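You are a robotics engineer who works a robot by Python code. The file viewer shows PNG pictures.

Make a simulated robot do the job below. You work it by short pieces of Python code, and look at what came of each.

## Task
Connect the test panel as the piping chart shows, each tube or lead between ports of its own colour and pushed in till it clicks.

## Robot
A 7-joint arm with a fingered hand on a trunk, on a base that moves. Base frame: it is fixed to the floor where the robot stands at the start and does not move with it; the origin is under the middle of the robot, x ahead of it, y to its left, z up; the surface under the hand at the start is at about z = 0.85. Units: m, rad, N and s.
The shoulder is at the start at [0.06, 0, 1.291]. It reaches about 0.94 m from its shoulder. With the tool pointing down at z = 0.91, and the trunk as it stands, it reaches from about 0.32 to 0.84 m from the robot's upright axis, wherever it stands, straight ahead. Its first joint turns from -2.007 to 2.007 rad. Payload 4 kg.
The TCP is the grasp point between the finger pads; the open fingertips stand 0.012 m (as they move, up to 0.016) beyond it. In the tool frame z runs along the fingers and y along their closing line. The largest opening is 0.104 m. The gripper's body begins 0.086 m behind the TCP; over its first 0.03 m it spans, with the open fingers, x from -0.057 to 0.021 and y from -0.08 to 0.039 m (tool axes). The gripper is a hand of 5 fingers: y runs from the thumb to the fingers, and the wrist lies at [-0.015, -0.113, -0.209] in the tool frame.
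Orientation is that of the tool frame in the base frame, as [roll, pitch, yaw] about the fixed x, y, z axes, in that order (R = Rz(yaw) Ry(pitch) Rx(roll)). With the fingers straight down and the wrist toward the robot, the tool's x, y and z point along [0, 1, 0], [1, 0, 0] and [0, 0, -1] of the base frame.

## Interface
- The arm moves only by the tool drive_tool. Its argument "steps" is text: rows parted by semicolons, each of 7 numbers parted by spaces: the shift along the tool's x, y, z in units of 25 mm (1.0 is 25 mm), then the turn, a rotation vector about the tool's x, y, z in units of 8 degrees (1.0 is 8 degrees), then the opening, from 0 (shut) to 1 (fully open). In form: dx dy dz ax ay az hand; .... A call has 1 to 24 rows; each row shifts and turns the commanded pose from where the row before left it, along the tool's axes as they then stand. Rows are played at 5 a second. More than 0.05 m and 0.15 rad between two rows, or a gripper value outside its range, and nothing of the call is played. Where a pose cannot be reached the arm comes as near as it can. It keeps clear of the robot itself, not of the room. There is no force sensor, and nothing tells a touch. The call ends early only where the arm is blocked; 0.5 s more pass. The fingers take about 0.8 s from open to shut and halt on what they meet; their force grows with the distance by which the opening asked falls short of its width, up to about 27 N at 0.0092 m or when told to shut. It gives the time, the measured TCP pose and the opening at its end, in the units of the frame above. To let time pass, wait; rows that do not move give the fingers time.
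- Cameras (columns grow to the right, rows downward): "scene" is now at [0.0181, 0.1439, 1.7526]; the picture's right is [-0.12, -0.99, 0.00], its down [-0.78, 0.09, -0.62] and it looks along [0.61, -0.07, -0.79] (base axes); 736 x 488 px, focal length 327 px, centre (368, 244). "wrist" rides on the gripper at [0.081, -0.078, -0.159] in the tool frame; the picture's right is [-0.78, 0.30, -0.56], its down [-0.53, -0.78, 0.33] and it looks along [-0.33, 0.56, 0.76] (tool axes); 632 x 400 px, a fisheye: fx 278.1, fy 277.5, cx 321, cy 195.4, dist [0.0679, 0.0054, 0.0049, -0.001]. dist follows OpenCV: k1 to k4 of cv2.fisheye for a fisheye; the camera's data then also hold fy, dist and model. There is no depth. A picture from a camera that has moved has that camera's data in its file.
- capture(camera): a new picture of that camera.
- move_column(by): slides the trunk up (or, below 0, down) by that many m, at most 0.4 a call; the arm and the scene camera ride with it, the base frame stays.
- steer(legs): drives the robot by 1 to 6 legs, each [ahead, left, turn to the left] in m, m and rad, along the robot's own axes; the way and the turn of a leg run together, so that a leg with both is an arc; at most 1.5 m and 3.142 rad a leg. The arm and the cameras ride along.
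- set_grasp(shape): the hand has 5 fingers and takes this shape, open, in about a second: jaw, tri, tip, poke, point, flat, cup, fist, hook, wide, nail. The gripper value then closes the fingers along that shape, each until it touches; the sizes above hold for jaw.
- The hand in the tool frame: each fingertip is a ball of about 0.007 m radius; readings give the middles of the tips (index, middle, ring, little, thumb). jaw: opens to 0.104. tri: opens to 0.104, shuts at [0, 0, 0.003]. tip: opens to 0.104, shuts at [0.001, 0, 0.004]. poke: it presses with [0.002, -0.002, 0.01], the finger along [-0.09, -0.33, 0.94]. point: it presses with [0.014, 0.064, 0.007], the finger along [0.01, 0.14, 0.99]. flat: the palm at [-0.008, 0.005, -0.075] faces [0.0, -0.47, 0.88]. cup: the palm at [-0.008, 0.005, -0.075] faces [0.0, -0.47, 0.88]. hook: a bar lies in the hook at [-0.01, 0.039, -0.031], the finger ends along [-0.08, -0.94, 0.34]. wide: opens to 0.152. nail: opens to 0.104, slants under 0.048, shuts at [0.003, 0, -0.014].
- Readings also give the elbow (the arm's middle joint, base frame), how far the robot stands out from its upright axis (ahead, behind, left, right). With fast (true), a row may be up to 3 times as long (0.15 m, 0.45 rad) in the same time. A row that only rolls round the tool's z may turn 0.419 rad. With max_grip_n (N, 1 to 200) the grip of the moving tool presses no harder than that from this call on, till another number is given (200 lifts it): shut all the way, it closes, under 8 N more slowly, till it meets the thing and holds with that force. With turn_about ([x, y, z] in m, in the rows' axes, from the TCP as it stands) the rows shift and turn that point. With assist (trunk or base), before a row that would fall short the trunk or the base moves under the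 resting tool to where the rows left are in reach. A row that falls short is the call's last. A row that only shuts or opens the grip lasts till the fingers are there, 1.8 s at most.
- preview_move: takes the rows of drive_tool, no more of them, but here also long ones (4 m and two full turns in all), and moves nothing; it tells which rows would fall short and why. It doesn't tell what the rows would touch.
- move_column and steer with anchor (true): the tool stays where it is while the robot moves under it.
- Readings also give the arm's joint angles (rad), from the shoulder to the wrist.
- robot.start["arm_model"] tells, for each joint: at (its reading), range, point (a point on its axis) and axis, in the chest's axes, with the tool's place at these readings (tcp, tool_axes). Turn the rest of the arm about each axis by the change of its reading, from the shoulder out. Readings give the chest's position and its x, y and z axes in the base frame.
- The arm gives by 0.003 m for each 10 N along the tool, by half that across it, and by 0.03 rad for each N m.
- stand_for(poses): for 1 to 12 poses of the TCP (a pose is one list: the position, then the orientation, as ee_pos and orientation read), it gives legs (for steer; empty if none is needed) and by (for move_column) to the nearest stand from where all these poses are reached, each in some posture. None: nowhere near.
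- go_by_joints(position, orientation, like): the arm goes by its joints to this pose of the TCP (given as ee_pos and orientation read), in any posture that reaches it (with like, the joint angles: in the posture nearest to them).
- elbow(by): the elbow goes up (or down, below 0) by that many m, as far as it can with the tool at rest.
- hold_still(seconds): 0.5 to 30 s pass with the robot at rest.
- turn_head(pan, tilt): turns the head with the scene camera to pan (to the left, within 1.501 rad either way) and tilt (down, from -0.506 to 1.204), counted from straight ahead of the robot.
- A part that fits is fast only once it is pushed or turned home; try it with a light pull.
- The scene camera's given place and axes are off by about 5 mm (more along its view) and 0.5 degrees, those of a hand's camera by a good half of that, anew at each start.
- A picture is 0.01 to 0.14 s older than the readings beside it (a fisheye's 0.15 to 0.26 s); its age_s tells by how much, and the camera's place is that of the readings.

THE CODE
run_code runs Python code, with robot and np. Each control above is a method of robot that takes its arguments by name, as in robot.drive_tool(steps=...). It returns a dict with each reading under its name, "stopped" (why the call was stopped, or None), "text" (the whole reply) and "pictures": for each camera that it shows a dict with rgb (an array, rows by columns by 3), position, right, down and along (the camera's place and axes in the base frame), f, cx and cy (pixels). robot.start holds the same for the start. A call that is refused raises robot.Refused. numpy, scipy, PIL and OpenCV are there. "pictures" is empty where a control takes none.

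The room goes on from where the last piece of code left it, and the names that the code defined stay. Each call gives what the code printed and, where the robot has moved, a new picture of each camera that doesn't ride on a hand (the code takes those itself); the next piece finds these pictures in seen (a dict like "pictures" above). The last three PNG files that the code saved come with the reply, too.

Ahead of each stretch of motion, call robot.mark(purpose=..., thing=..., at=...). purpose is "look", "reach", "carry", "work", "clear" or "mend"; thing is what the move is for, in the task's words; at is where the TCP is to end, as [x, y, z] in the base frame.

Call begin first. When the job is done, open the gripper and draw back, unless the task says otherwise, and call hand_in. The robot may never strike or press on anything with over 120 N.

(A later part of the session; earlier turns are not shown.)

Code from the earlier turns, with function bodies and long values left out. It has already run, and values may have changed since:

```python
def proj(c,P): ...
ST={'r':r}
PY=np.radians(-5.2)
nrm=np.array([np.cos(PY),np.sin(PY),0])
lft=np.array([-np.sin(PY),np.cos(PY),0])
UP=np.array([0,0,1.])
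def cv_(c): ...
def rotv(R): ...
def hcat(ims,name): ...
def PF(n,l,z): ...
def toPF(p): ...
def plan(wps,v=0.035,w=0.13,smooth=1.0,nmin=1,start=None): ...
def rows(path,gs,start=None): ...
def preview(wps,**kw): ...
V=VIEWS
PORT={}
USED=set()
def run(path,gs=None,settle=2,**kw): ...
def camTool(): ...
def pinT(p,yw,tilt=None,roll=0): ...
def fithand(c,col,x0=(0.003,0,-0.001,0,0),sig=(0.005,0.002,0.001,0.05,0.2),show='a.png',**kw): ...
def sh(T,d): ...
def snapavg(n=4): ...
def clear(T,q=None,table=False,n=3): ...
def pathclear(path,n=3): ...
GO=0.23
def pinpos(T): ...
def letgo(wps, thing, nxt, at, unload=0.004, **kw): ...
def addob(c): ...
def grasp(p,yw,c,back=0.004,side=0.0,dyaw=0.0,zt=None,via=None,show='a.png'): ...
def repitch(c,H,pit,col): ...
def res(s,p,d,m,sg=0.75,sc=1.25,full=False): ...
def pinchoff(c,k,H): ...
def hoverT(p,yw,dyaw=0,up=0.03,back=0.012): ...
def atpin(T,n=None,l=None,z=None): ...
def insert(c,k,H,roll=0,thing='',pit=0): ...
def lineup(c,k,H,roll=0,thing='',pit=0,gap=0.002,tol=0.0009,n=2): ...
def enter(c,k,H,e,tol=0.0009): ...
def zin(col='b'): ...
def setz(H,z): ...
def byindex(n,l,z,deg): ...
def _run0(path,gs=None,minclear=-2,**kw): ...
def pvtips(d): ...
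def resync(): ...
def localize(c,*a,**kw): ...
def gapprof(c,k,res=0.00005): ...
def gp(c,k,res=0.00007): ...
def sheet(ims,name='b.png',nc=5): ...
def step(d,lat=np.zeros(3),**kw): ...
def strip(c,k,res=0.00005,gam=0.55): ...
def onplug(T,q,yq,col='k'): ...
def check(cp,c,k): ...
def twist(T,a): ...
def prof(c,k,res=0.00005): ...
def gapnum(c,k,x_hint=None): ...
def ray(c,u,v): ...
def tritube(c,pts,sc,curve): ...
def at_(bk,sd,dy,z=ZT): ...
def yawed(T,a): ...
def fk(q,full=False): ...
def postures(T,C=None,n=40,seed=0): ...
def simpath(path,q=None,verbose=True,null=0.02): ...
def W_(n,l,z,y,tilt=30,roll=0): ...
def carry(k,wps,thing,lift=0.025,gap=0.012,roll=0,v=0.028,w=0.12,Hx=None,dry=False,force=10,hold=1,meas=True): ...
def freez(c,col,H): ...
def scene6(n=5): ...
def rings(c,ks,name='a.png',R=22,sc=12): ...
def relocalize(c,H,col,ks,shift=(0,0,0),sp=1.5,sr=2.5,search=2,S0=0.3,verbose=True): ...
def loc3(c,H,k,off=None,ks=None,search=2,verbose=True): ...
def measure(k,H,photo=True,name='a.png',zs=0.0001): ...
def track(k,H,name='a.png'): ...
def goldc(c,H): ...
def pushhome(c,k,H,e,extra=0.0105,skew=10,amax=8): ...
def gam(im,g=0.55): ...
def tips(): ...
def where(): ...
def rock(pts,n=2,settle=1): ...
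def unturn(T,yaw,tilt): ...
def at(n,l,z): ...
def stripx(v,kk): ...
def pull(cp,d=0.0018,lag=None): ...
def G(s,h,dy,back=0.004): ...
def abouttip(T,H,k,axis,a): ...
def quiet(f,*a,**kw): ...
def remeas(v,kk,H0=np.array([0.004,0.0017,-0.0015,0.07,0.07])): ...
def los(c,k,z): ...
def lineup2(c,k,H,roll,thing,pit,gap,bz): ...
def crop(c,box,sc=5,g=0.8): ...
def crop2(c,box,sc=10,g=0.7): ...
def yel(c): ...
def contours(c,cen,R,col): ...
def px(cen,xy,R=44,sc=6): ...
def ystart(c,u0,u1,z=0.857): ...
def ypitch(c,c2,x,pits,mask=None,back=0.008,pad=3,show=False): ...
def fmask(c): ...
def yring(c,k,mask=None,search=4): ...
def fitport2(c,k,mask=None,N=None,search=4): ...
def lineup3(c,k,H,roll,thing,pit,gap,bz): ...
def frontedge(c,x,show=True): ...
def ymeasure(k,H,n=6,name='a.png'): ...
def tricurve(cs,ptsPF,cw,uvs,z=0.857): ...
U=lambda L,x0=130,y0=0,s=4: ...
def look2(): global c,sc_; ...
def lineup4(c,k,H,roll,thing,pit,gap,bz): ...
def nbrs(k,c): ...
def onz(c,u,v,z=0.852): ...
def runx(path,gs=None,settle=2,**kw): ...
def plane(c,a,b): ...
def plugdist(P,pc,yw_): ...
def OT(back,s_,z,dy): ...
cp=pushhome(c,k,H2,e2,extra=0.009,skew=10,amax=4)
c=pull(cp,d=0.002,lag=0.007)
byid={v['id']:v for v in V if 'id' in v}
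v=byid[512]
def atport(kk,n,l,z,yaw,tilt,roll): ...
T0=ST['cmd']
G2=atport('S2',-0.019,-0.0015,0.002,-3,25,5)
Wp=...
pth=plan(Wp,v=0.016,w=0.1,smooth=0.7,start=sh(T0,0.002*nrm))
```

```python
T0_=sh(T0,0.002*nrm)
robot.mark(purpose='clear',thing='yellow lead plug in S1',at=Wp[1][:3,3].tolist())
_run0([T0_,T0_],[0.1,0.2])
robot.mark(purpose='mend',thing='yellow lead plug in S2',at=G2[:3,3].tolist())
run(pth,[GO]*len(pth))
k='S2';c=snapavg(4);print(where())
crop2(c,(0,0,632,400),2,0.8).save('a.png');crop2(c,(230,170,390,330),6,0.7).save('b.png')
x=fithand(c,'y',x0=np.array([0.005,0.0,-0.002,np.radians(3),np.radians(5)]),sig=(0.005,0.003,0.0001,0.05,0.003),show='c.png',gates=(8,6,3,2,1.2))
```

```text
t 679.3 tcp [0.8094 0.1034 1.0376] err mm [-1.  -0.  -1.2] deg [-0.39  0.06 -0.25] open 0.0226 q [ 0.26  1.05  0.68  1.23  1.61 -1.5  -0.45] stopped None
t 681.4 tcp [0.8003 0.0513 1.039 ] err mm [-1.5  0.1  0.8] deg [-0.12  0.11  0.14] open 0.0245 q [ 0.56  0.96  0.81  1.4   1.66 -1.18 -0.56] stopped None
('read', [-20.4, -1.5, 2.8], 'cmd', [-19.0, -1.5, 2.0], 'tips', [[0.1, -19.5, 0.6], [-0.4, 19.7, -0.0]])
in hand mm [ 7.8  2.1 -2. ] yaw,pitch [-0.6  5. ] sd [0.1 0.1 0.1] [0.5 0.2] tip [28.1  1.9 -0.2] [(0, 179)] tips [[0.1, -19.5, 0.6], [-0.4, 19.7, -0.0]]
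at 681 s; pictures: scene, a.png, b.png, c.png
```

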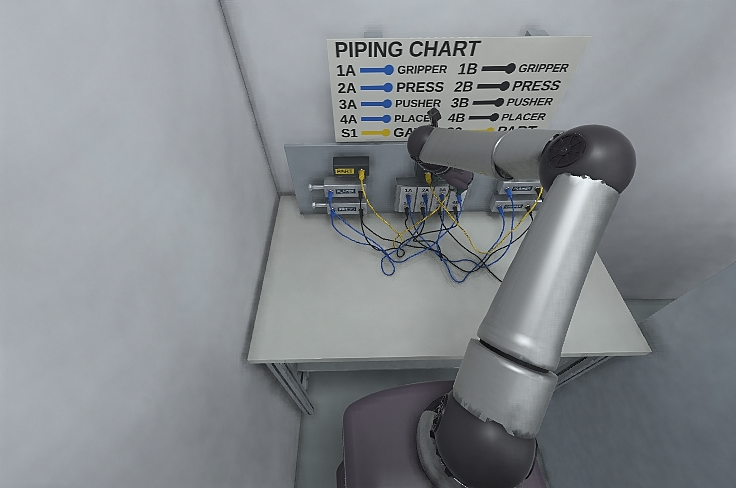

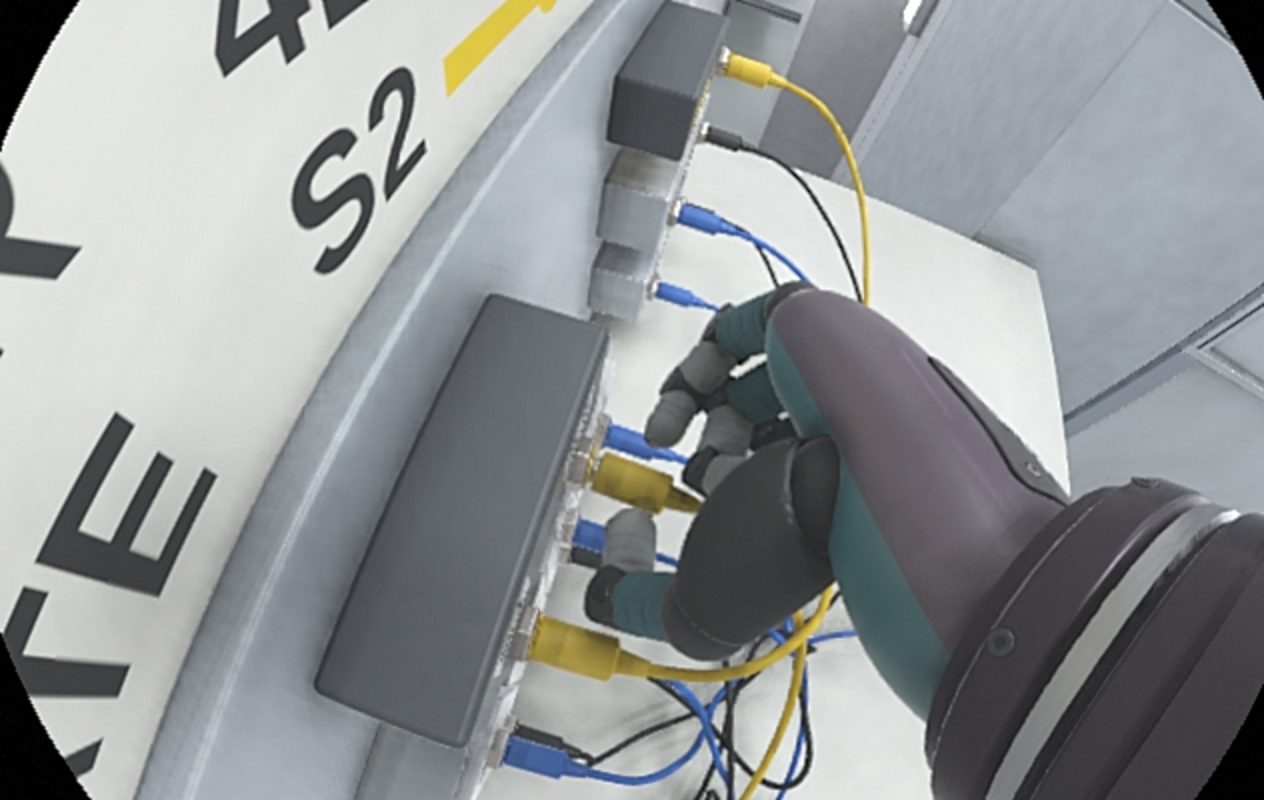

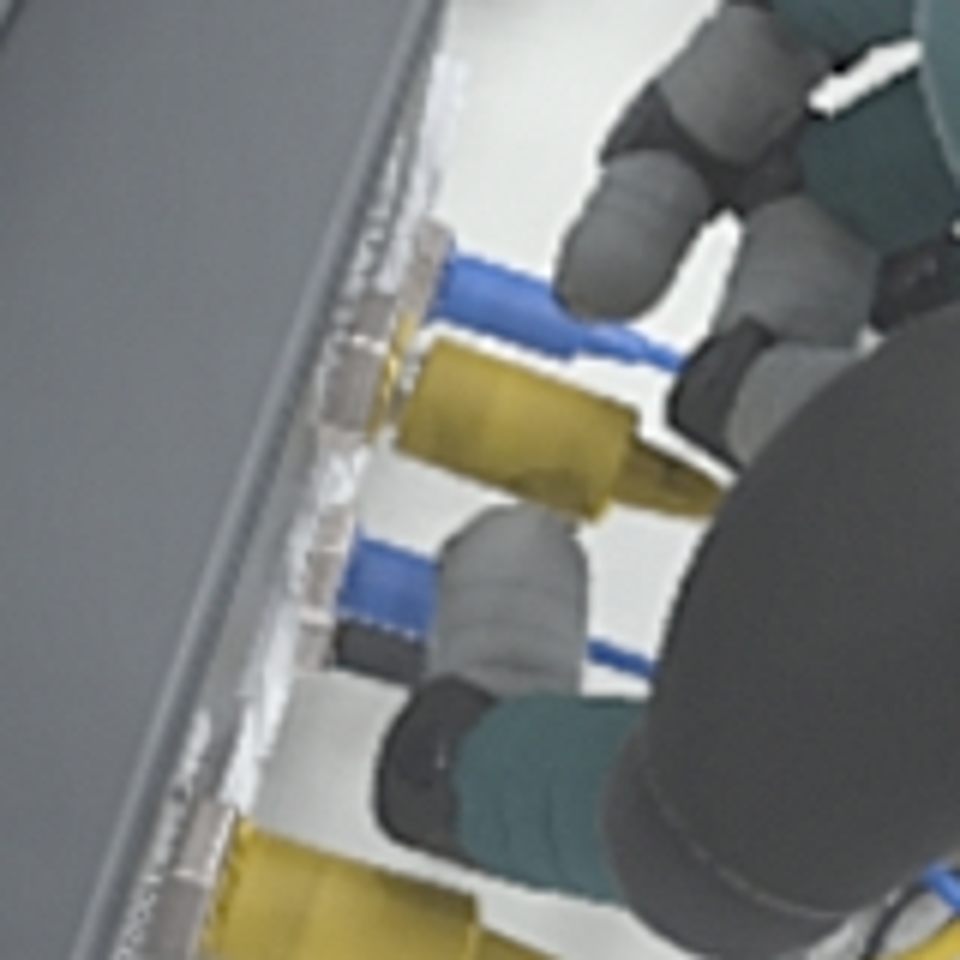

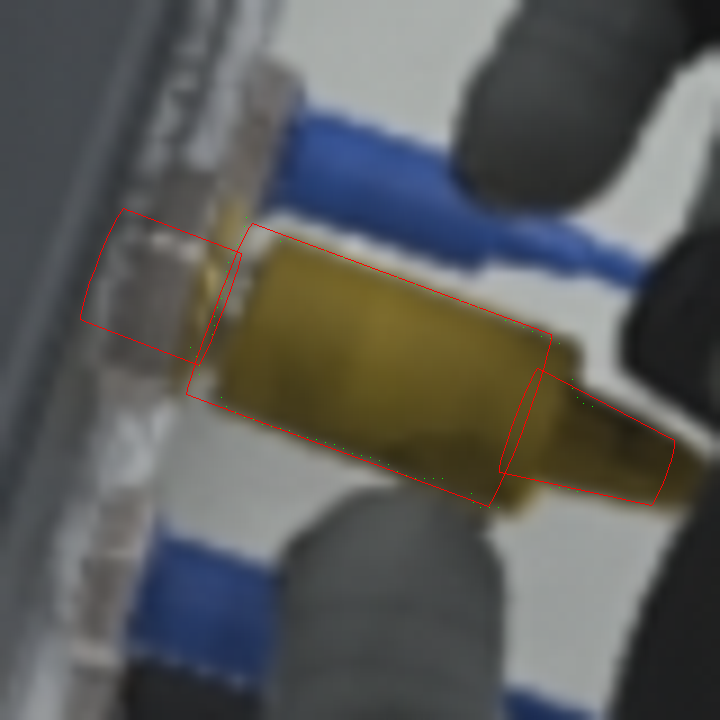

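```python
T1=sh(ST['cmd'],0.0007*lft)
robot.mark(purpose='mend',thing='yellow lead plug in S2',at=sh(T1,0.0025*nrm)[:3,3].tolist())
run([T1,T1,T1],[GO,0.0,0.0],settle=0,max_grip_n=12)
print(where())
Te=yawed(sh(T1,0.0125*nrm+0.0003*lft),np.radians(-6));print(clear(sh(Te,-0.007*nrm)))
path=[T1]+plan([yawed(sh(T1,0.004*nrm),np.radians(-3)),Te],v=0.0035,smooth=0.3,start=T1)+[sh(Te,0.0016*lft),sh(Te,0.0016*lft),sh(Te,-0.0006*lft),Te]
run(path,max_grip_n=200,minclear=-9)
cp=snapavg(4);print(where())
H2=np.array([0.004,0.0005,-0.001,np.radians(9),np.radians(5)])
localize(cp,H2,'y',only=[k],verbose=False)
sheet([strip(byid[327],'S2',gam=0.8),strip(cp,k,gam=0.8)],'a.png',2)
crop2(cp,(230,170,390,350),6,0.7).save('b.png')
```

```text
t 683.4 tcp [0.8003 0.0515 1.0385] err mm [-1.5 -0.4  0.3] deg [-0.22  0.13  0.09] open 0.0063 q [ 0.56  0.96  0.81  1.4   1.66 -1.18 -0.56] stopped None
('read', [-20.5, -1.3, 2.3], 'cmd', [-19.0, -0.8, 2.0], 'tips', [[1.6, -9.9, 1.0], [0.6, 13.4, 1.2]])
[(7, 'S', 'tIP'), (10, 'plugS1', 'tIP'), (16, 'plugS2', 'mPIP')]
t 685.9 tcp [0.8063 0.0519 1.0378] err mm [-8.   1.2 -0.4] deg [-0.38 -0.27 -0.35] open 0.0045 q [ 0.5   1.    0.79  1.31  1.68 -1.26 -0.51] stopped None
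('read', [-14.6, 0.1, 1.6], 'cmd', [-6.5, -0.5, 2.0], 'tips', [[1.6, -9.9, 1.0], [-3.4, 12.4, -0.1]])
at 686 s; pictures: scene, a.png, b.png
```

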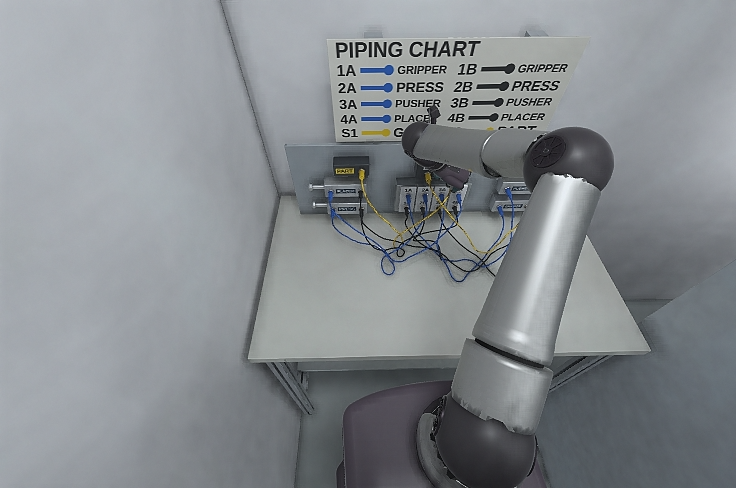

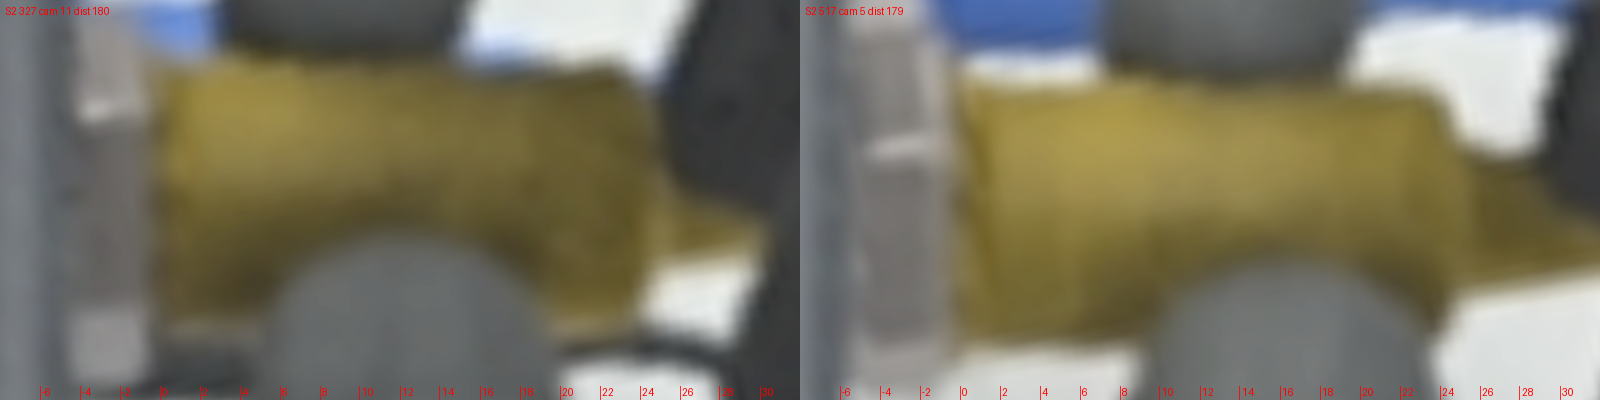

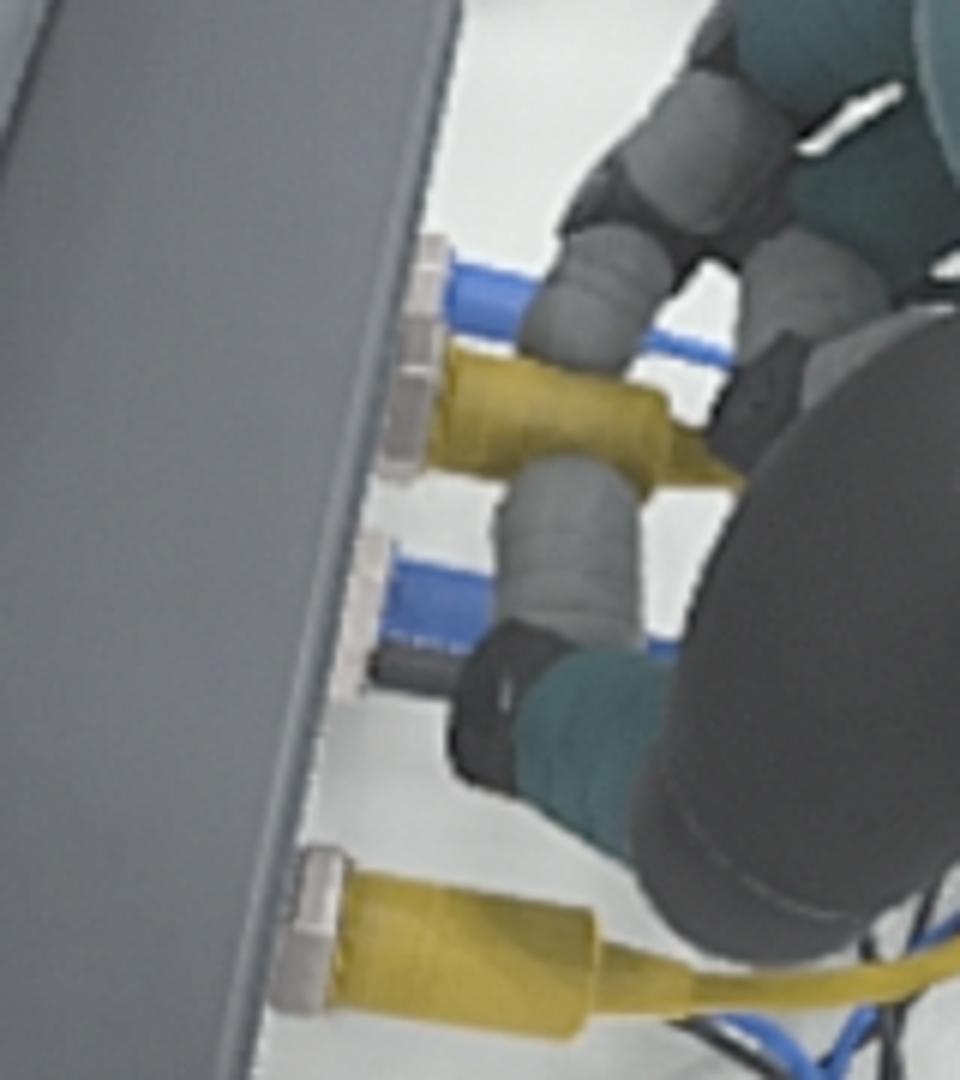

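```python
ST['off']=-0.0012
robot.mark(purpose='work',thing='yellow lead plug in S2',at=sh(ST['cmd'],-0.009*nrm)[:3,3].tolist())
c=pull(cp,d=0.002,lag=0.0072);print(where())
hcat([crop2(cp,(250,190,380,350),5,0.7),crop2(c,(250,190,380,350),5,0.7)],'a.png')
```

```text
t 687.2 tcp [0.8046 0.0517 1.0375] err mm [ 0.9  0.6 -0.7] deg [-0.33 -0.47 -0.19] open 0.0038 q [ 0.51  0.98  0.79  1.34  1.68 -1.25 -0.49] stopped None
pull lag 2.1
('read', [-16.4, -0.2, 1.3], 'cmd', [-17.1, -1.0, 2.0], 'tips', [[2.7, -8.6, -0.1], [-1.3, 13.1, 0.3]])
at 687 s; pictures: scene, b.png, a.png
```

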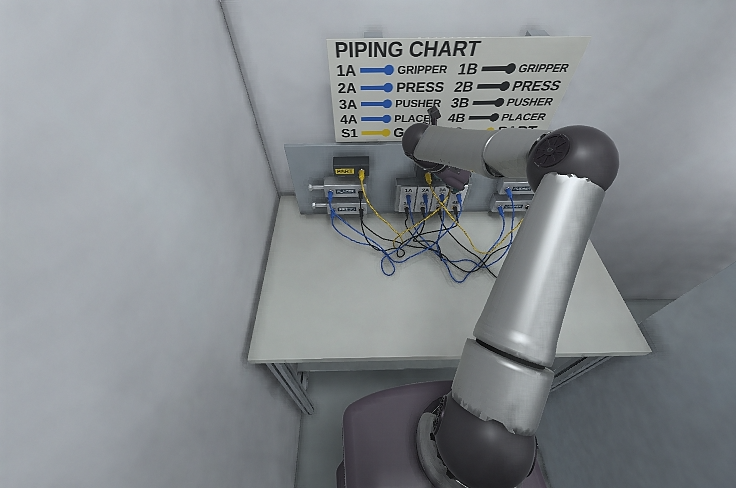

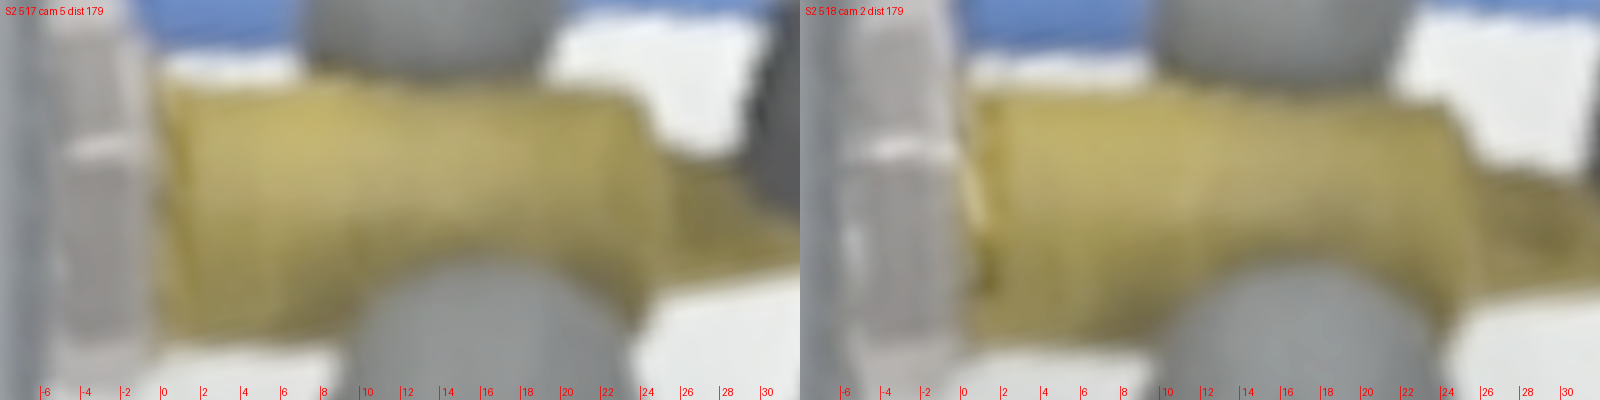

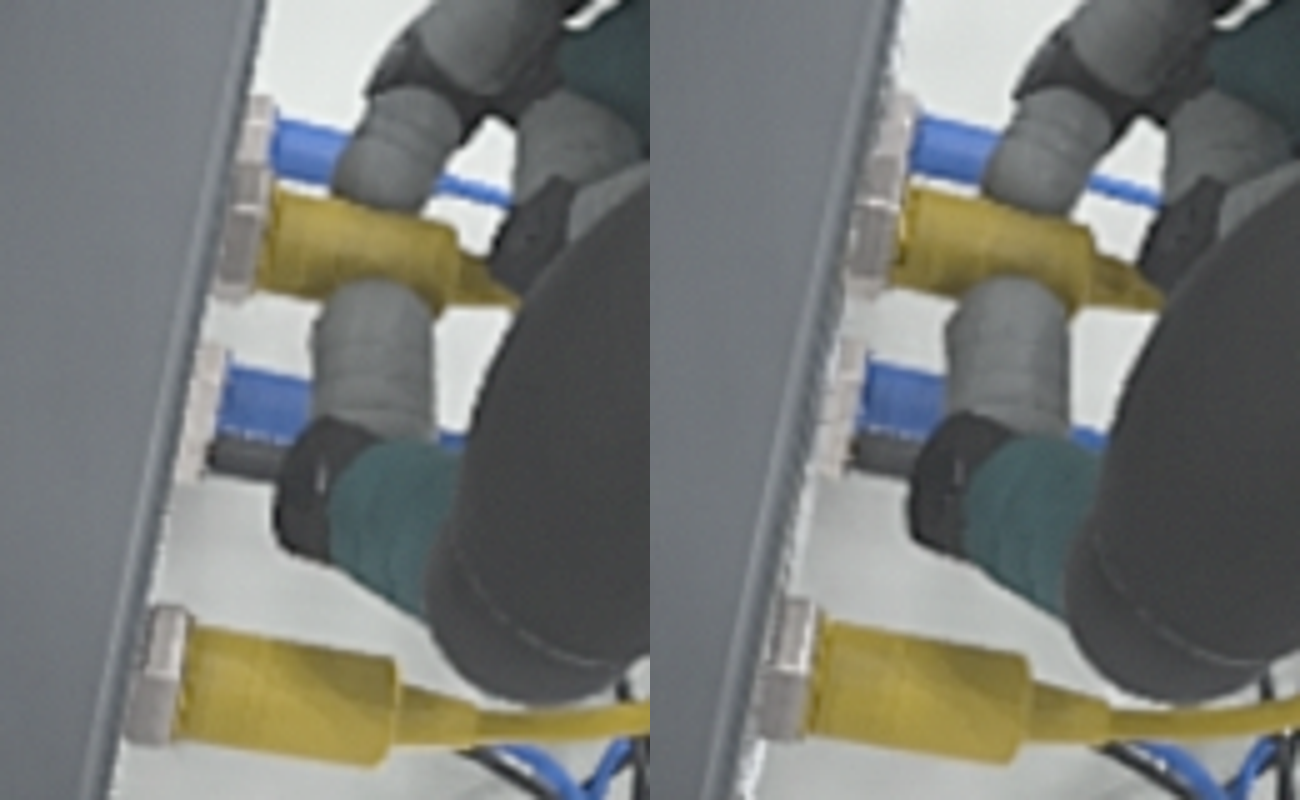

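```python
left=('PART','PLACa','PLACb','PRESa','PRESb')
for v in V:
    if v.get('cam')!='wrist' or v.get('id',0)<400: continue
    c2=cv_(v);row=[]
    for kk in left:
        P=PORT[kk]-0.012*nrm;d=c2['position']-P;D=np.linalg.norm(d)
        if (-d/D)@c2['along']<0.3: continue
        u=proj(c2,P)
        if 10<u[0]<620 and 5<u[1]<395 and np.hypot(u[0]-321,u[1]-195)<315 and D<0.5: row.append('%s d%.0f a%.0f (%d,%d)'%(kk,D*1e3,np.degrees(np.arcsin(-d@nrm/D)),u[0],u[1]))
    if row:print(v['id'],'t%.0f'%v['r']['t'],'; '.join(row))
```

```text
407 t576 PART d179 a2 (288,225); PLACa d230 a2 (245,376); PLACb d245 a2 (276,273); PRESa d305 a1 (247,376); PRESb d316 a1 (271,296)
408 t576 PART d179 a2 (288,228); PLACa d231 a2 (245,378); PLACb d245 a2 (277,275); PRESa d306 a1 (247,377); PRESb d317 a1 (271,297)
409 t577 PART d179 a1 (297,232); PLACa d232 a1 (247,379); PLACb d246 a1 (282,277); PRESa d307 a0 (248,377); PRESb d317 a0 (275,298)
410 t579 PART d180 a-1 (305,232); PLACa d231 a-1 (254,379); PLACb d246 a-1 (289,277); PRESa d306 a-0 (254,377); PRESb d317 a-0 (280,299)
411 t582 PART d181 a-7 (320,237); PLACa d233 a-6 (281,385); PLACb d247 a-5 (300,280); PRESa d308 a-4 (274,382); PRESb d319 a-4 (290,301)
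412 t584 PART d180 a-6 (312,240); PLACa d234 a-4 (273,388); PLACb d247 a-4 (294,283); PRESa d309 a-3 (267,385); PRESb d319 a-3 (284,304)
at 687 s; pictures: none, as the robot has not moved
```

```python
byid={v['id']:v for v in V if 'id' in v}
sheet([strip(byid[i],kk,res=0.00008,gam=0.6) for i in (409,412) for kk in left+('PART',)],'a.png',3)
scs=[v for v in V if v.get('cam')=='scene' and v['id']>400];print([(v['id'],round(v['r']['t'])) for v in scs][::5])
```

```text
[(401, 565), (415, 584), (429, 610), (434, 610), (440, 614), (450, 622), (455, 622), (461, 624), (467, 628), (472, 628), (478, 631), (493, 651), (498, 651), (504, 656)]
at 687 s; pictures: a.png
```

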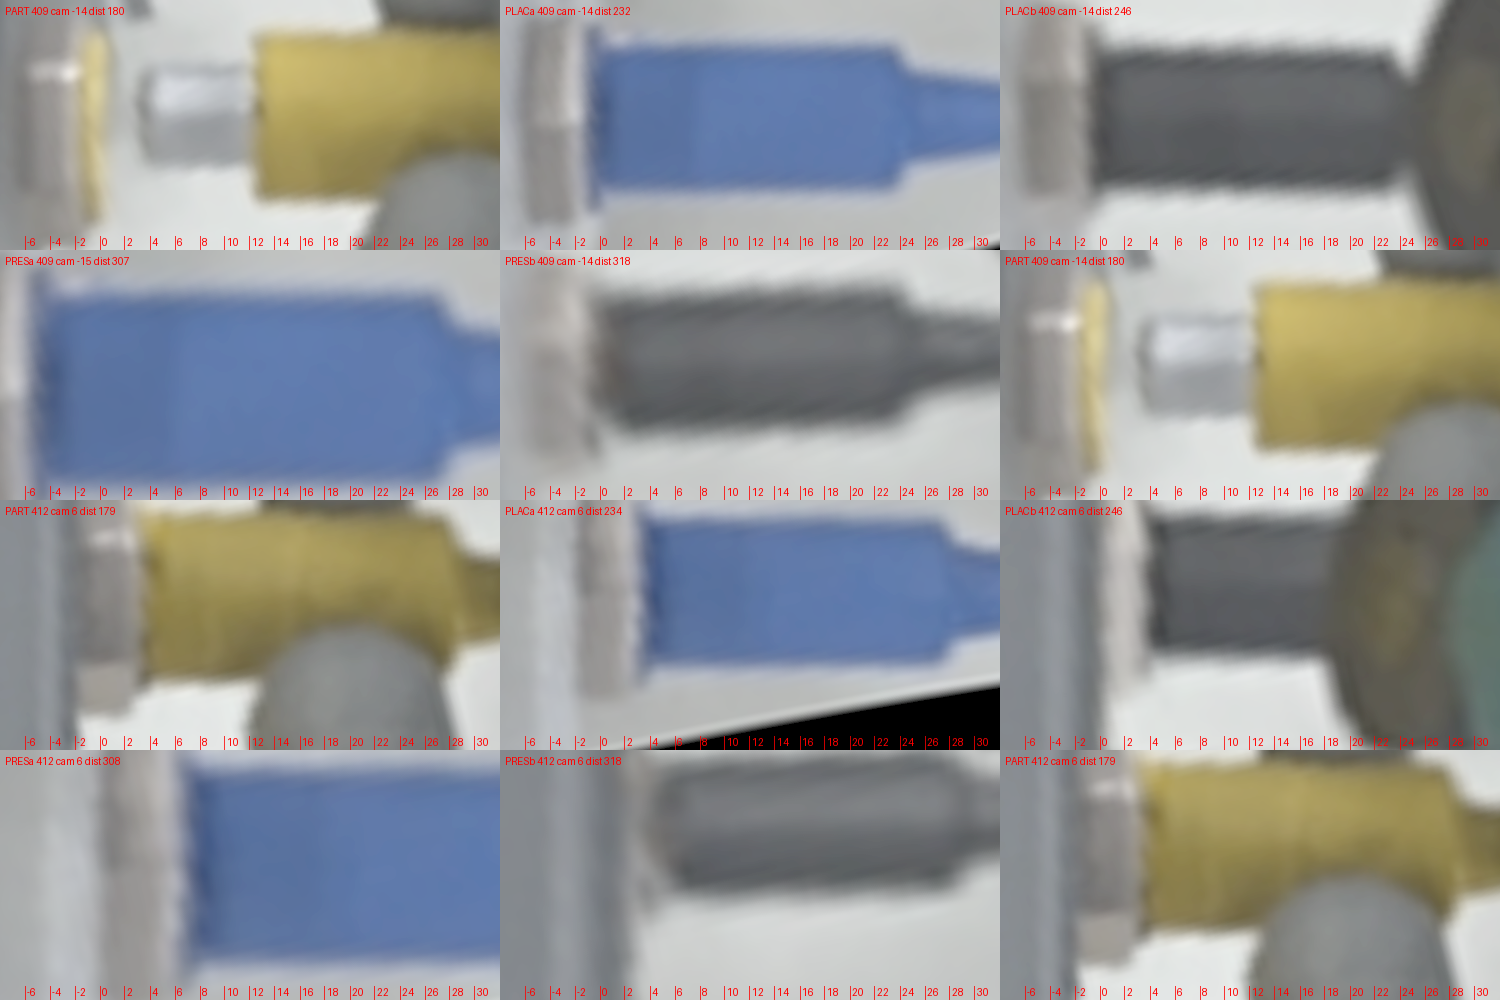

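```python
cand=[]
for v in V:
    if v.get('cam')!='wrist' or v.get('id',0)<200: continue
    c2=cv_(v);kk='PRESa'
    P=PORT[kk]-0.012*nrm;d=c2['position']-P;D=np.linalg.norm(d)
    if (-d/D)@c2['along']<0.3: continue
    u=proj(c2,P)
    if 10<u[0]<620 and 5<u[1]<395 and np.hypot(u[0]-321,u[1]-195)<315 and D<0.8: cand.append(v['id']);print(v['id'],'t%.0f'%v['r']['t'],'d%.0f a%.0f (%d,%d)'%(D*1e3,np.degrees(np.arcsin(-d@nrm/D)),u[0],u[1]))
print([(v['id'],round(v['r']['t'])) for v in V if v.get('cam')=='wrist' and 325<v.get('id',0)<408][::3])
```

```text
248 t399 d362 a66 (486,75)
249 t402 d341 a65 (503,64)
250 t404 d331 a64 (515,74)
264 t432 d344 a57 (615,199)
268 t443 d242 a4 (242,357)
269 t445 d243 a1 (261,365)
270 t447 d244 a0 (264,368)
271 t448 d242 a1 (263,368)
272 t449 d243 a1 (261,364)
273 t451 d243 a0 (265,366)
274 t451 d241 a0 (266,364)
275 t452 d243 a1 (262,366)
276 t453 d243 a1 (260,364)
277 t454 d242 a1 (260,363)
278 t455 d243 a1 (263,364)
279 t456 d241 a1 (260,365)
280 t458 d242 a0 (263,365)
281 t459 d244 a1 (260,362)
282 t461 d245 a-0 (266,365)
283 t464 d244 a-5 (293,369)
284 t465 d244 a-5 (291,370)
290 t470 d384 a69 (431,43)
291 t472 d382 a73 (457,28)
297 t473 d382 a73 (457,28)
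298 t478 d253 a3 (278,253)
299 t480 d253 a1 (293,259)
300 t482 d253 a-0 (298,260)
301 t485 d254 a-4 (315,262)
302 t486 d254 a-3 (312,263)
308 t486 d253 a-4 (314,263)
309 t490 d333 a50 (40,221)
315 t490 d333 a50 (40,221)
316 t493 d359 a50 (136,43)
317 t495 d329 a54 (149,22)
318 t495 d329 a54 (149,22)
319 t497 d320 a56 (156,15)
320 t499 d319 a56 (157,14)
407 t576 d305 a1 (247,376)
408 t576 d306 a1 (247,377)
409 t577 d307 a0 (248,377)
410 t579 d306 a-0 (254,377)
411 t582 d308 a-4 (274,382)
412 t584 d309 a-3 (267,385)
[(326, 510), (334, 518), (342, 526), (360, 534), (378, 536), (391, 561), (404, 568), (407, 576)]
at 687 s; pictures: none, as the robot has not moved
```

```python
print({k_:np.round(toPF(PORT[k_]),3).tolist() for k_ in left})
def camAt(T):
    ct=camTool();d=dict(ct);R=T[:3,:3]
    d['position']=R@ct['position']+T[:3,3]
    for a in ('right','down','along'):d[a]=R@ct[a]
    return d
res=[]
for n_ in (0.74,0.76):
 for l_ in (0.22,0.26,0.30,0.34):
  for z_ in (1.09,):
   for yaw in (0,15,30):
    for tilt in (20,30):
     for roll in (0,15,30,40):
        T=W_(n_,l_,z_,yaw,tilt,roll);cm=camAt(T);U={kk:proj(cm,PORT[kk]-0.012*nrm) for kk in left}
        ok=all(15<u[0]<620 and 10<u[1]<390 and np.hypot(u[0]-321,u[1]-195)<300 for u in U.values())
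        if not ok: continue
        d=cm['position']-(PORT['PRESa']-0.012*nrm);D=np.linalg.norm(d);a=np.degrees(np.arcsin(-d@nrm/D))
        sep=min(np.linalg.norm(U['PRESa']-U[j]) for j in left if j!='PRESa')
        res.append((l_,n_,yaw,tilt,roll,round(D*1e3),round(a,1),round(sep),np.round(U['PRESa']).tolist(),clear(T,n=1)))
for r_ in sorted(res)[:60]:print(r_)
```

```text
{'PART': [0.809, 0.359, 1.064], 'PLACa': [0.809, 0.453, 0.989], 'PLACb': [0.809, 0.365, 0.989], 'PRESa': [0.81, 0.453, 0.914], 'PRESb': [0.809, 0.365, 0.914]}
(0.22, 0.74, 0, 20, 40, 445, np.float64(4.3), 21, [224.0, 328.0], [(36, 'plugS1', 'iDIP')])
(0.22, 0.74, 0, 30, 40, 450, np.float64(7.8), 23, [255.0, 341.0], [(37, 'plugS1', 'iDIP')])
(0.22, 0.74, 15, 20, 30, 427, np.float64(4.1), 18, [177.0, 329.0], [(30, 'plugS1', 'iPIP')])
(0.22, 0.74, 15, 20, 40, 440, np.float64(2.9), 22, [192.0, 300.0], [(25, 'plugS1', 'iPIP')])
(0.22, 0.74, 15, 30, 30, 436, np.float64(7.6), 29, [208.0, 343.0], [(32, 'plugS1', 'iPIP')])
(0.22, 0.74, 15, 30, 40, 448, np.float64(6.3), 22, [223.0, 315.0], [(27, 'plugS1', 'iPIP')])
(0.22, 0.74, 30, 20, 15, 403, np.float64(7.5), 35, [125.0, 328.0], [(33, 'plugS1', 'iDIP')])
(0.22, 0.74, 30, 20, 30, 423, np.float64(4.0), 16, [152.0, 290.0], [(22, 'plugS1', 'iPIP')])
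(0.22, 0.74, 30, 20, 40, 433, np.float64(1.9), 19, [167.0, 265.0], [(15, 'plugS1', 'iPIP')])
(0.22, 0.74, 30, 30, 0, 390, np.float64(14.7), 39, [127.0, 379.0], [(39, 'plugS1', 'iDIP')])
(0.22, 0.74, 30, 30, 15, 415, np.float64(10.7), 36, [158.0, 343.0], [(33, 'plugS1', 'iDIP')])
(0.22, 0.74, 30, 30, 30, 435, np.float64(7.1), 27, [183.0, 307.0], [(22, 'plugS1', 'iPIP')])
(0.22, 0.74, 30, 30, 40, 445, np.float64(4.9), 22, [197.0, 282.0], [(16, 'plugS1', 'iPIP')])
(0.22, 0.76, 0, 20, 40, 444, np.float64(1.7), 20, [236.0, 333.0], [(19, 'plugS1', 'iPIP')])
(0.22, 0.76, 0, 30, 40, 448, np.float64(5.3), 21, [268.0, 346.0], [(21, 'plugS1', 'iPIP')])
(0.22, 0.76, 15, 20, 30, 426, np.float64(1.4), 10, [188.0, 338.0], [(20, 'plugS1', 'iPIP')])
(0.22, 0.76, 15, 20, 40, 439, np.float64(0.3), 21, [203.0, 309.0], [(11, 'plugS1', 'iPIP')])
(0.22, 0.76, 15, 30, 30, 434, np.float64(4.9), 21, [220.0, 351.0], [(20, 'plugS1', 'iPIP')])
(0.22, 0.76, 15, 30, 40, 447, np.float64(3.8), 21, [234.0, 323.0], [(12, 'plugS1', 'iPIP')])
(0.22, 0.76, 30, 20, 15, 401, np.float64(4.7), 24, [134.0, 342.0], [(24, 'S', 'iPIP')])
(0.22, 0.76, 30, 20, 30, 422, np.float64(1.3), 8, [161.0, 302.0], [(18, 'plugS1', 'iPIP')])
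(0.22, 0.76, 30, 20, 40, 433, np.float64(-0.7), 18, [176.0, 276.0], [(9, 'plugS1', 'iPIP')])
(0.22, 0.76, 30, 30, 15, 412, np.float64(7.9), 33, [167.0, 356.0], [(26, 'plugS1', 'iDIP')])
(0.22, 0.76, 30, 30, 30, 433, np.float64(4.4), 19, [192.0, 317.0], [(17, 'plugS1', 'iPIP')])
(0.22, 0.76, 30, 30, 40, 444, np.float64(2.3), 21, [206.0, 292.0], [(8, 'plugS1', 'iPIP')])
(0.26, 0.74, 0, 20, 30, 410, np.float64(4.7), 19, [219.0, 336.0], [(47, 'plugS1', 'iPIP')])
(0.26, 0.74, 0, 20, 40, 422, np.float64(4.5), 19, [231.0, 307.0], [(44, 'plugS1', 'iPIP')])
(0.26, 0.74, 0, 30, 30, 415, np.float64(8.5), 33, [249.0, 348.0], [(49, 'plugS1', 'iPIP')])
(0.26, 0.74, 0, 30, 40, 427, np.float64(8.3), 31, [261.0, 320.0], [(47, 'plugS1', 'iPIP')])
(0.26, 0.74, 15, 20, 15, 385, np.float64(6.3), 31, [168.0, 349.0], [(47, 'plugS1', 'iPIP')])
(0.26, 0.74, 15, 20, 30, 406, np.float64(4.3), 20, [191.0, 309.0], [(37, 'plugS1', 'iPIP')])
(0.26, 0.74, 15, 20, 40, 417, np.float64(3.1), 13, [205.0, 282.0], [(34, 'plugS1', 'iPIP')])
(0.26, 0.74, 15, 30, 15, 394, np.float64(10.2), 32, [198.0, 362.0], [(47, 'plugS1', 'iPIP')])
(0.26, 0.74, 15, 30, 30, 414, np.float64(8.0), 31, [221.0, 322.0], [(39, 'plugS1', 'iPIP')])
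(0.26, 0.74, 15, 30, 40, 425, np.float64(6.7), 25, [233.0, 296.0], [(36, 'plugS1', 'iPIP')])
(0.26, 0.74, 30, 20, 0, 362, np.float64(11.9), 32, [121.0, 348.0], [(49, 'S', 'iPIP')])
(0.26, 0.74, 30, 20, 15, 385, np.float64(7.9), 31, [148.0, 311.0], [(43, 'plugS1', 'iPIP')])
(0.26, 0.74, 30, 20, 30, 403, np.float64(4.2), 21, [172.0, 274.0], [(33, 'plugS1', 'iPIP')])
(0.26, 0.74, 30, 20, 40, 411, np.float64(2.0), 8, [185.0, 250.0], [(30, 'plugS1', 'iPIP')])
(0.26, 0.74, 30, 30, 0, 374, np.float64(15.3), 34, [152.0, 361.0], [(51, 'S', 'iPIP')])
(0.26, 0.74, 30, 30, 15, 397, np.float64(11.2), 32, [179.0, 326.0], [(43, 'plugS1', 'iPIP')])
(0.26, 0.74, 30, 30, 30, 414, np.float64(7.4), 29, [200.0, 290.0], [(33, 'plugS1', 'iPIP')])
(0.26, 0.74, 30, 30, 40, 422, np.float64(5.2), 20, [213.0, 267.0], [(30, 'plugS1', 'iPIP')])
(0.26, 0.76, 0, 20, 30, 409, np.float64(1.9), 9, [232.0, 342.0], [(34, 'plugS1', 'iPIP')])
(0.26, 0.76, 0, 20, 40, 421, np.float64(1.8), 11, [244.0, 313.0], [(30, 'plugS1', 'iPIP')])
(0.26, 0.76, 0, 30, 30, 412, np.float64(5.8), 23, [262.0, 353.0], [(35, 'plugS1', 'iPIP')])
(0.26, 0.76, 0, 30, 40, 424, np.float64(5.6), 22, [274.0, 325.0], [(32, 'plugS1', 'iPIP')])
(0.26, 0.76, 15, 20, 15, 383, np.float64(3.4), 31, [181.0, 360.0], [(37, 'S', 'iPIP')])
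(0.26, 0.76, 15, 20, 30, 405, np.float64(1.5), 11, [203.0, 318.0], [(29, 'plugS1', 'iPIP')])
(0.26, 0.76, 15, 20, 40, 416, np.float64(0.4), 6, [216.0, 290.0], [(25, 'plugS1', 'iPIP')])
(0.26, 0.76, 15, 30, 30, 412, np.float64(5.2), 21, [232.0, 331.0], [(29, 'plugS1', 'iPIP')])
(0.26, 0.76, 15, 30, 40, 423, np.float64(4.0), 17, [245.0, 304.0], [(25, 'plugS1', 'iPIP')])
(0.26, 0.76, 30, 20, 0, 359, np.float64(8.8), 30, [131.0, 363.0], [(31, 'S', 'iPIP')])
(0.26, 0.76, 30, 20, 15, 383, np.float64(4.9), 30, [158.0, 324.0], [(24, 'S', 'iPIP')])
(0.26, 0.76, 30, 20, 30, 402, np.float64(1.4), 14, [181.0, 286.0], [(23, 'S', 'iPIP')])
(0.26, 0.76, 30, 20, 40, 410, np.float64(-0.8), 4, [194.0, 261.0], [(25, 'S', 'iPIP')])
(0.26, 0.76, 30, 30, 0, 370, np.float64(12.3), 33, [161.0, 375.0], [(33, 'S', 'iPIP')])
(0.26, 0.76, 30, 30, 15, 393, np.float64(8.3), 32, [188.0, 338.0], [(27, 'S', 'iPIP')])
(0.26, 0.76, 30, 30, 30, 411, np.float64(4.7), 19, [210.0, 301.0], [(27, 'S', 'iPIP')])
(0.26, 0.76, 30, 30, 40, 420, np.float64(2.5), 11, [222.0, 277.0], [(26, 'plugS1', 'iPIP')])
at 687 s; pictures: none, as the robot has not moved
```

```python
Wp=[W_(0.74,0.19,1.10,2,23,7),W_(0.735,0.285,1.085,18,20,10)]
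T0_=sh(ST['cmd'],0.002*nrm);pre=[sh(T0_,-0.012*nrm+0.013*UP),sh(T0_,-0.035*nrm+0.04*UP)]
qs=simpath(plan(pre+Wp+[W_(0.62,0.25,1.12,10,22,3)],v=0.03,w=0.12,start=T0_,smooth=0.8),null=0)
cm=camAt(Wp[-1]);print({kk:np.round(proj(cm,PORT[kk]-0.012*nrm)).tolist() for kk in left},np.round(toPF(cm['position']),3))
print(preview(pre+Wp))
```

```text
[0.785 0.12  1.062] [ 0.53  0.96  0.8   1.36  1.7  -1.26 -0.51] dq 0.03 err 0.0000 [(16, 'plugS1', 'tIP')]
[0.768 0.121 1.081] [ 0.56  0.89  0.83  1.43  1.73 -1.26 -0.51] dq 0.07 err 0.0000 [(31, 'plugS2', 'iDIP')]
[0.755 0.137 1.093] [ 0.58  0.84  0.86  1.49  1.75 -1.26 -0.52] dq 0.06 err 0.0000 [(40, 'plugS2', 'iDIP')]
[0.747 0.164 1.097] [ 0.57  0.82  0.89  1.53  1.76 -1.24 -0.54] dq 0.04 err 0.0000 [(46, 'plugS2', 'iDIP')]
[0.741 0.193 1.098] [ 0.56  0.8   0.93  1.57  1.77 -1.23 -0.58] dq 0.03 err 0.0000 [(49, 'plugS1', 'iDIP')]
[0.738 0.221 1.095] [ 0.54  0.81  0.95  1.58  1.77 -1.21 -0.61] dq 0.04 err 0.0000 [(47, 'plugS1', 'iDIP')]
[0.737 0.25  1.09 ] [ 0.52  0.82  0.97  1.59  1.77 -1.19 -0.66] dq 0.04 err 0.0000 [(51, 'plugS1', 'iPIP')]
[0.732 0.274 1.088] [ 0.5   0.83  0.99  1.6   1.76 -1.18 -0.68] dq 0.03 err 0.0000 [(60, 'plugS1', 'iPIP')]
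[0.713 0.278 1.092] [ 0.51  0.78  1.    1.66  1.77 -1.18 -0.65] dq 0.07 err 0.0000 [(76, 'plugS1', 'iPIP')]
[0.685 0.27  1.1  ] [ 0.54  0.71  1.02  1.76  1.78 -1.2  -0.58] dq 0.10 err 0.0000 [(99, 'plugS1', 'iPIP')]
[0.658 0.261 1.109] [ 0.57  0.64  1.04  1.85  1.8  -1.21 -0.51] dq 0.09 err 0.0000 [(126, 'plugS1', 'iPIP')]
[0.633 0.254 1.116] [ 0.6   0.57  1.06  1.93  1.83 -1.21 -0.46] dq 0.08 err 0.0000 [(151, 'plugS1', 'iDIP')]
[0.62 0.25 1.12] [ 0.62  0.53  1.08  1.97  1.84 -1.22 -0.44] dq 0.04 err 0.0000 [(163, 'plugS1', 'iDIP')]
{'PART': [180.0, 267.0], 'PLACa': [137.0, 349.0], 'PLACb': [198.0, 280.0], 'PRESa': [163.0, 338.0], 'PRESb': [212.0, 283.0]} [0.744 0.338 1.256]
every row is in reach
fingertips at the last pose, as now bent (base frame): [[0.76, 0.214, 1.082], [0.733, 0.212, 1.121], [0.715, 0.209, 1.122], [0.702, 0.208, 1.123], [0.752, 0.234, 1.086]]
at 687 s; pictures: scene
```

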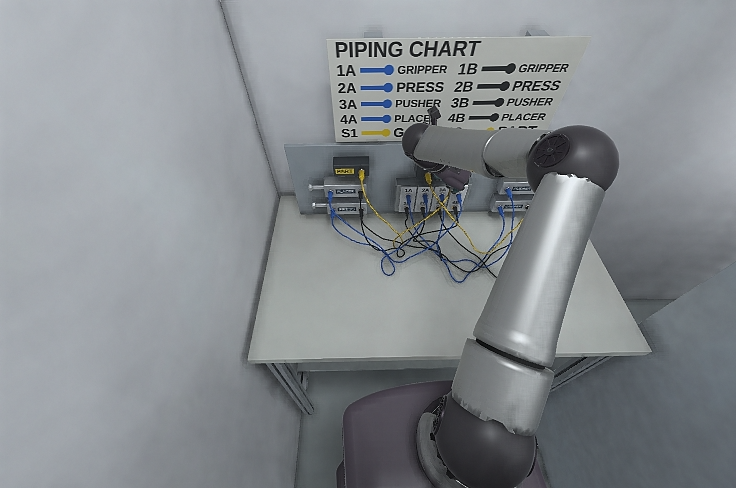

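```python
pth=plan(pre+Wp,v=0.028,w=0.12,start=T0_,smooth=0.8);print(pathclear(pth))
robot.mark(purpose='clear',thing='yellow lead plug in S2',at=pre[1][:3,3].tolist())
_run0([T0_,T0_],[0.1,0.2]);cS=snapavg(4)
robot.mark(purpose='look',thing='plugs at PRESS, PLACER and PART',at=Wp[-1][:3,3].tolist())
run(pth,[GO]*len(pth))
c=snapavg(10);crop2(c,(100,220,280,390),7,0.8).save('a.png')
sheet([strip(c,kk,res=0.00008,gam=0.6) for kk in left]+[strip(cS,kk,res=0.00008,gam=0.6) for kk in ('S1','S2','GATE','3A')],'b.png',3)
crop2(c,(0,0,632,400),2,0.8).save('c.png')
```

```text
[(15, 'plugS1', 'tIP', 0), (17, 'S', 'tIP', 0), (18, 'plugS2', 'iDIP', 0)]
t 688.6 tcp [0.8048 0.0509 1.0367] err mm [-0.8 -0.  -1.5] deg [-0.3  -0.36 -0.19] open 0.0221 q [ 0.51  0.99  0.79  1.34  1.68 -1.25 -0.5 ] stopped None
t 691.1 tcp [0.7592 0.2254 1.0698] err mm [ 0.1  1.8 -1.5] deg [-0.12  0.13 -0.12] open 0.0233 q [ 0.48  0.84  1.    1.58  1.76 -1.18 -0.71] stopped None
at 691 s; pictures: scene, a.png, b.png, c.png
```

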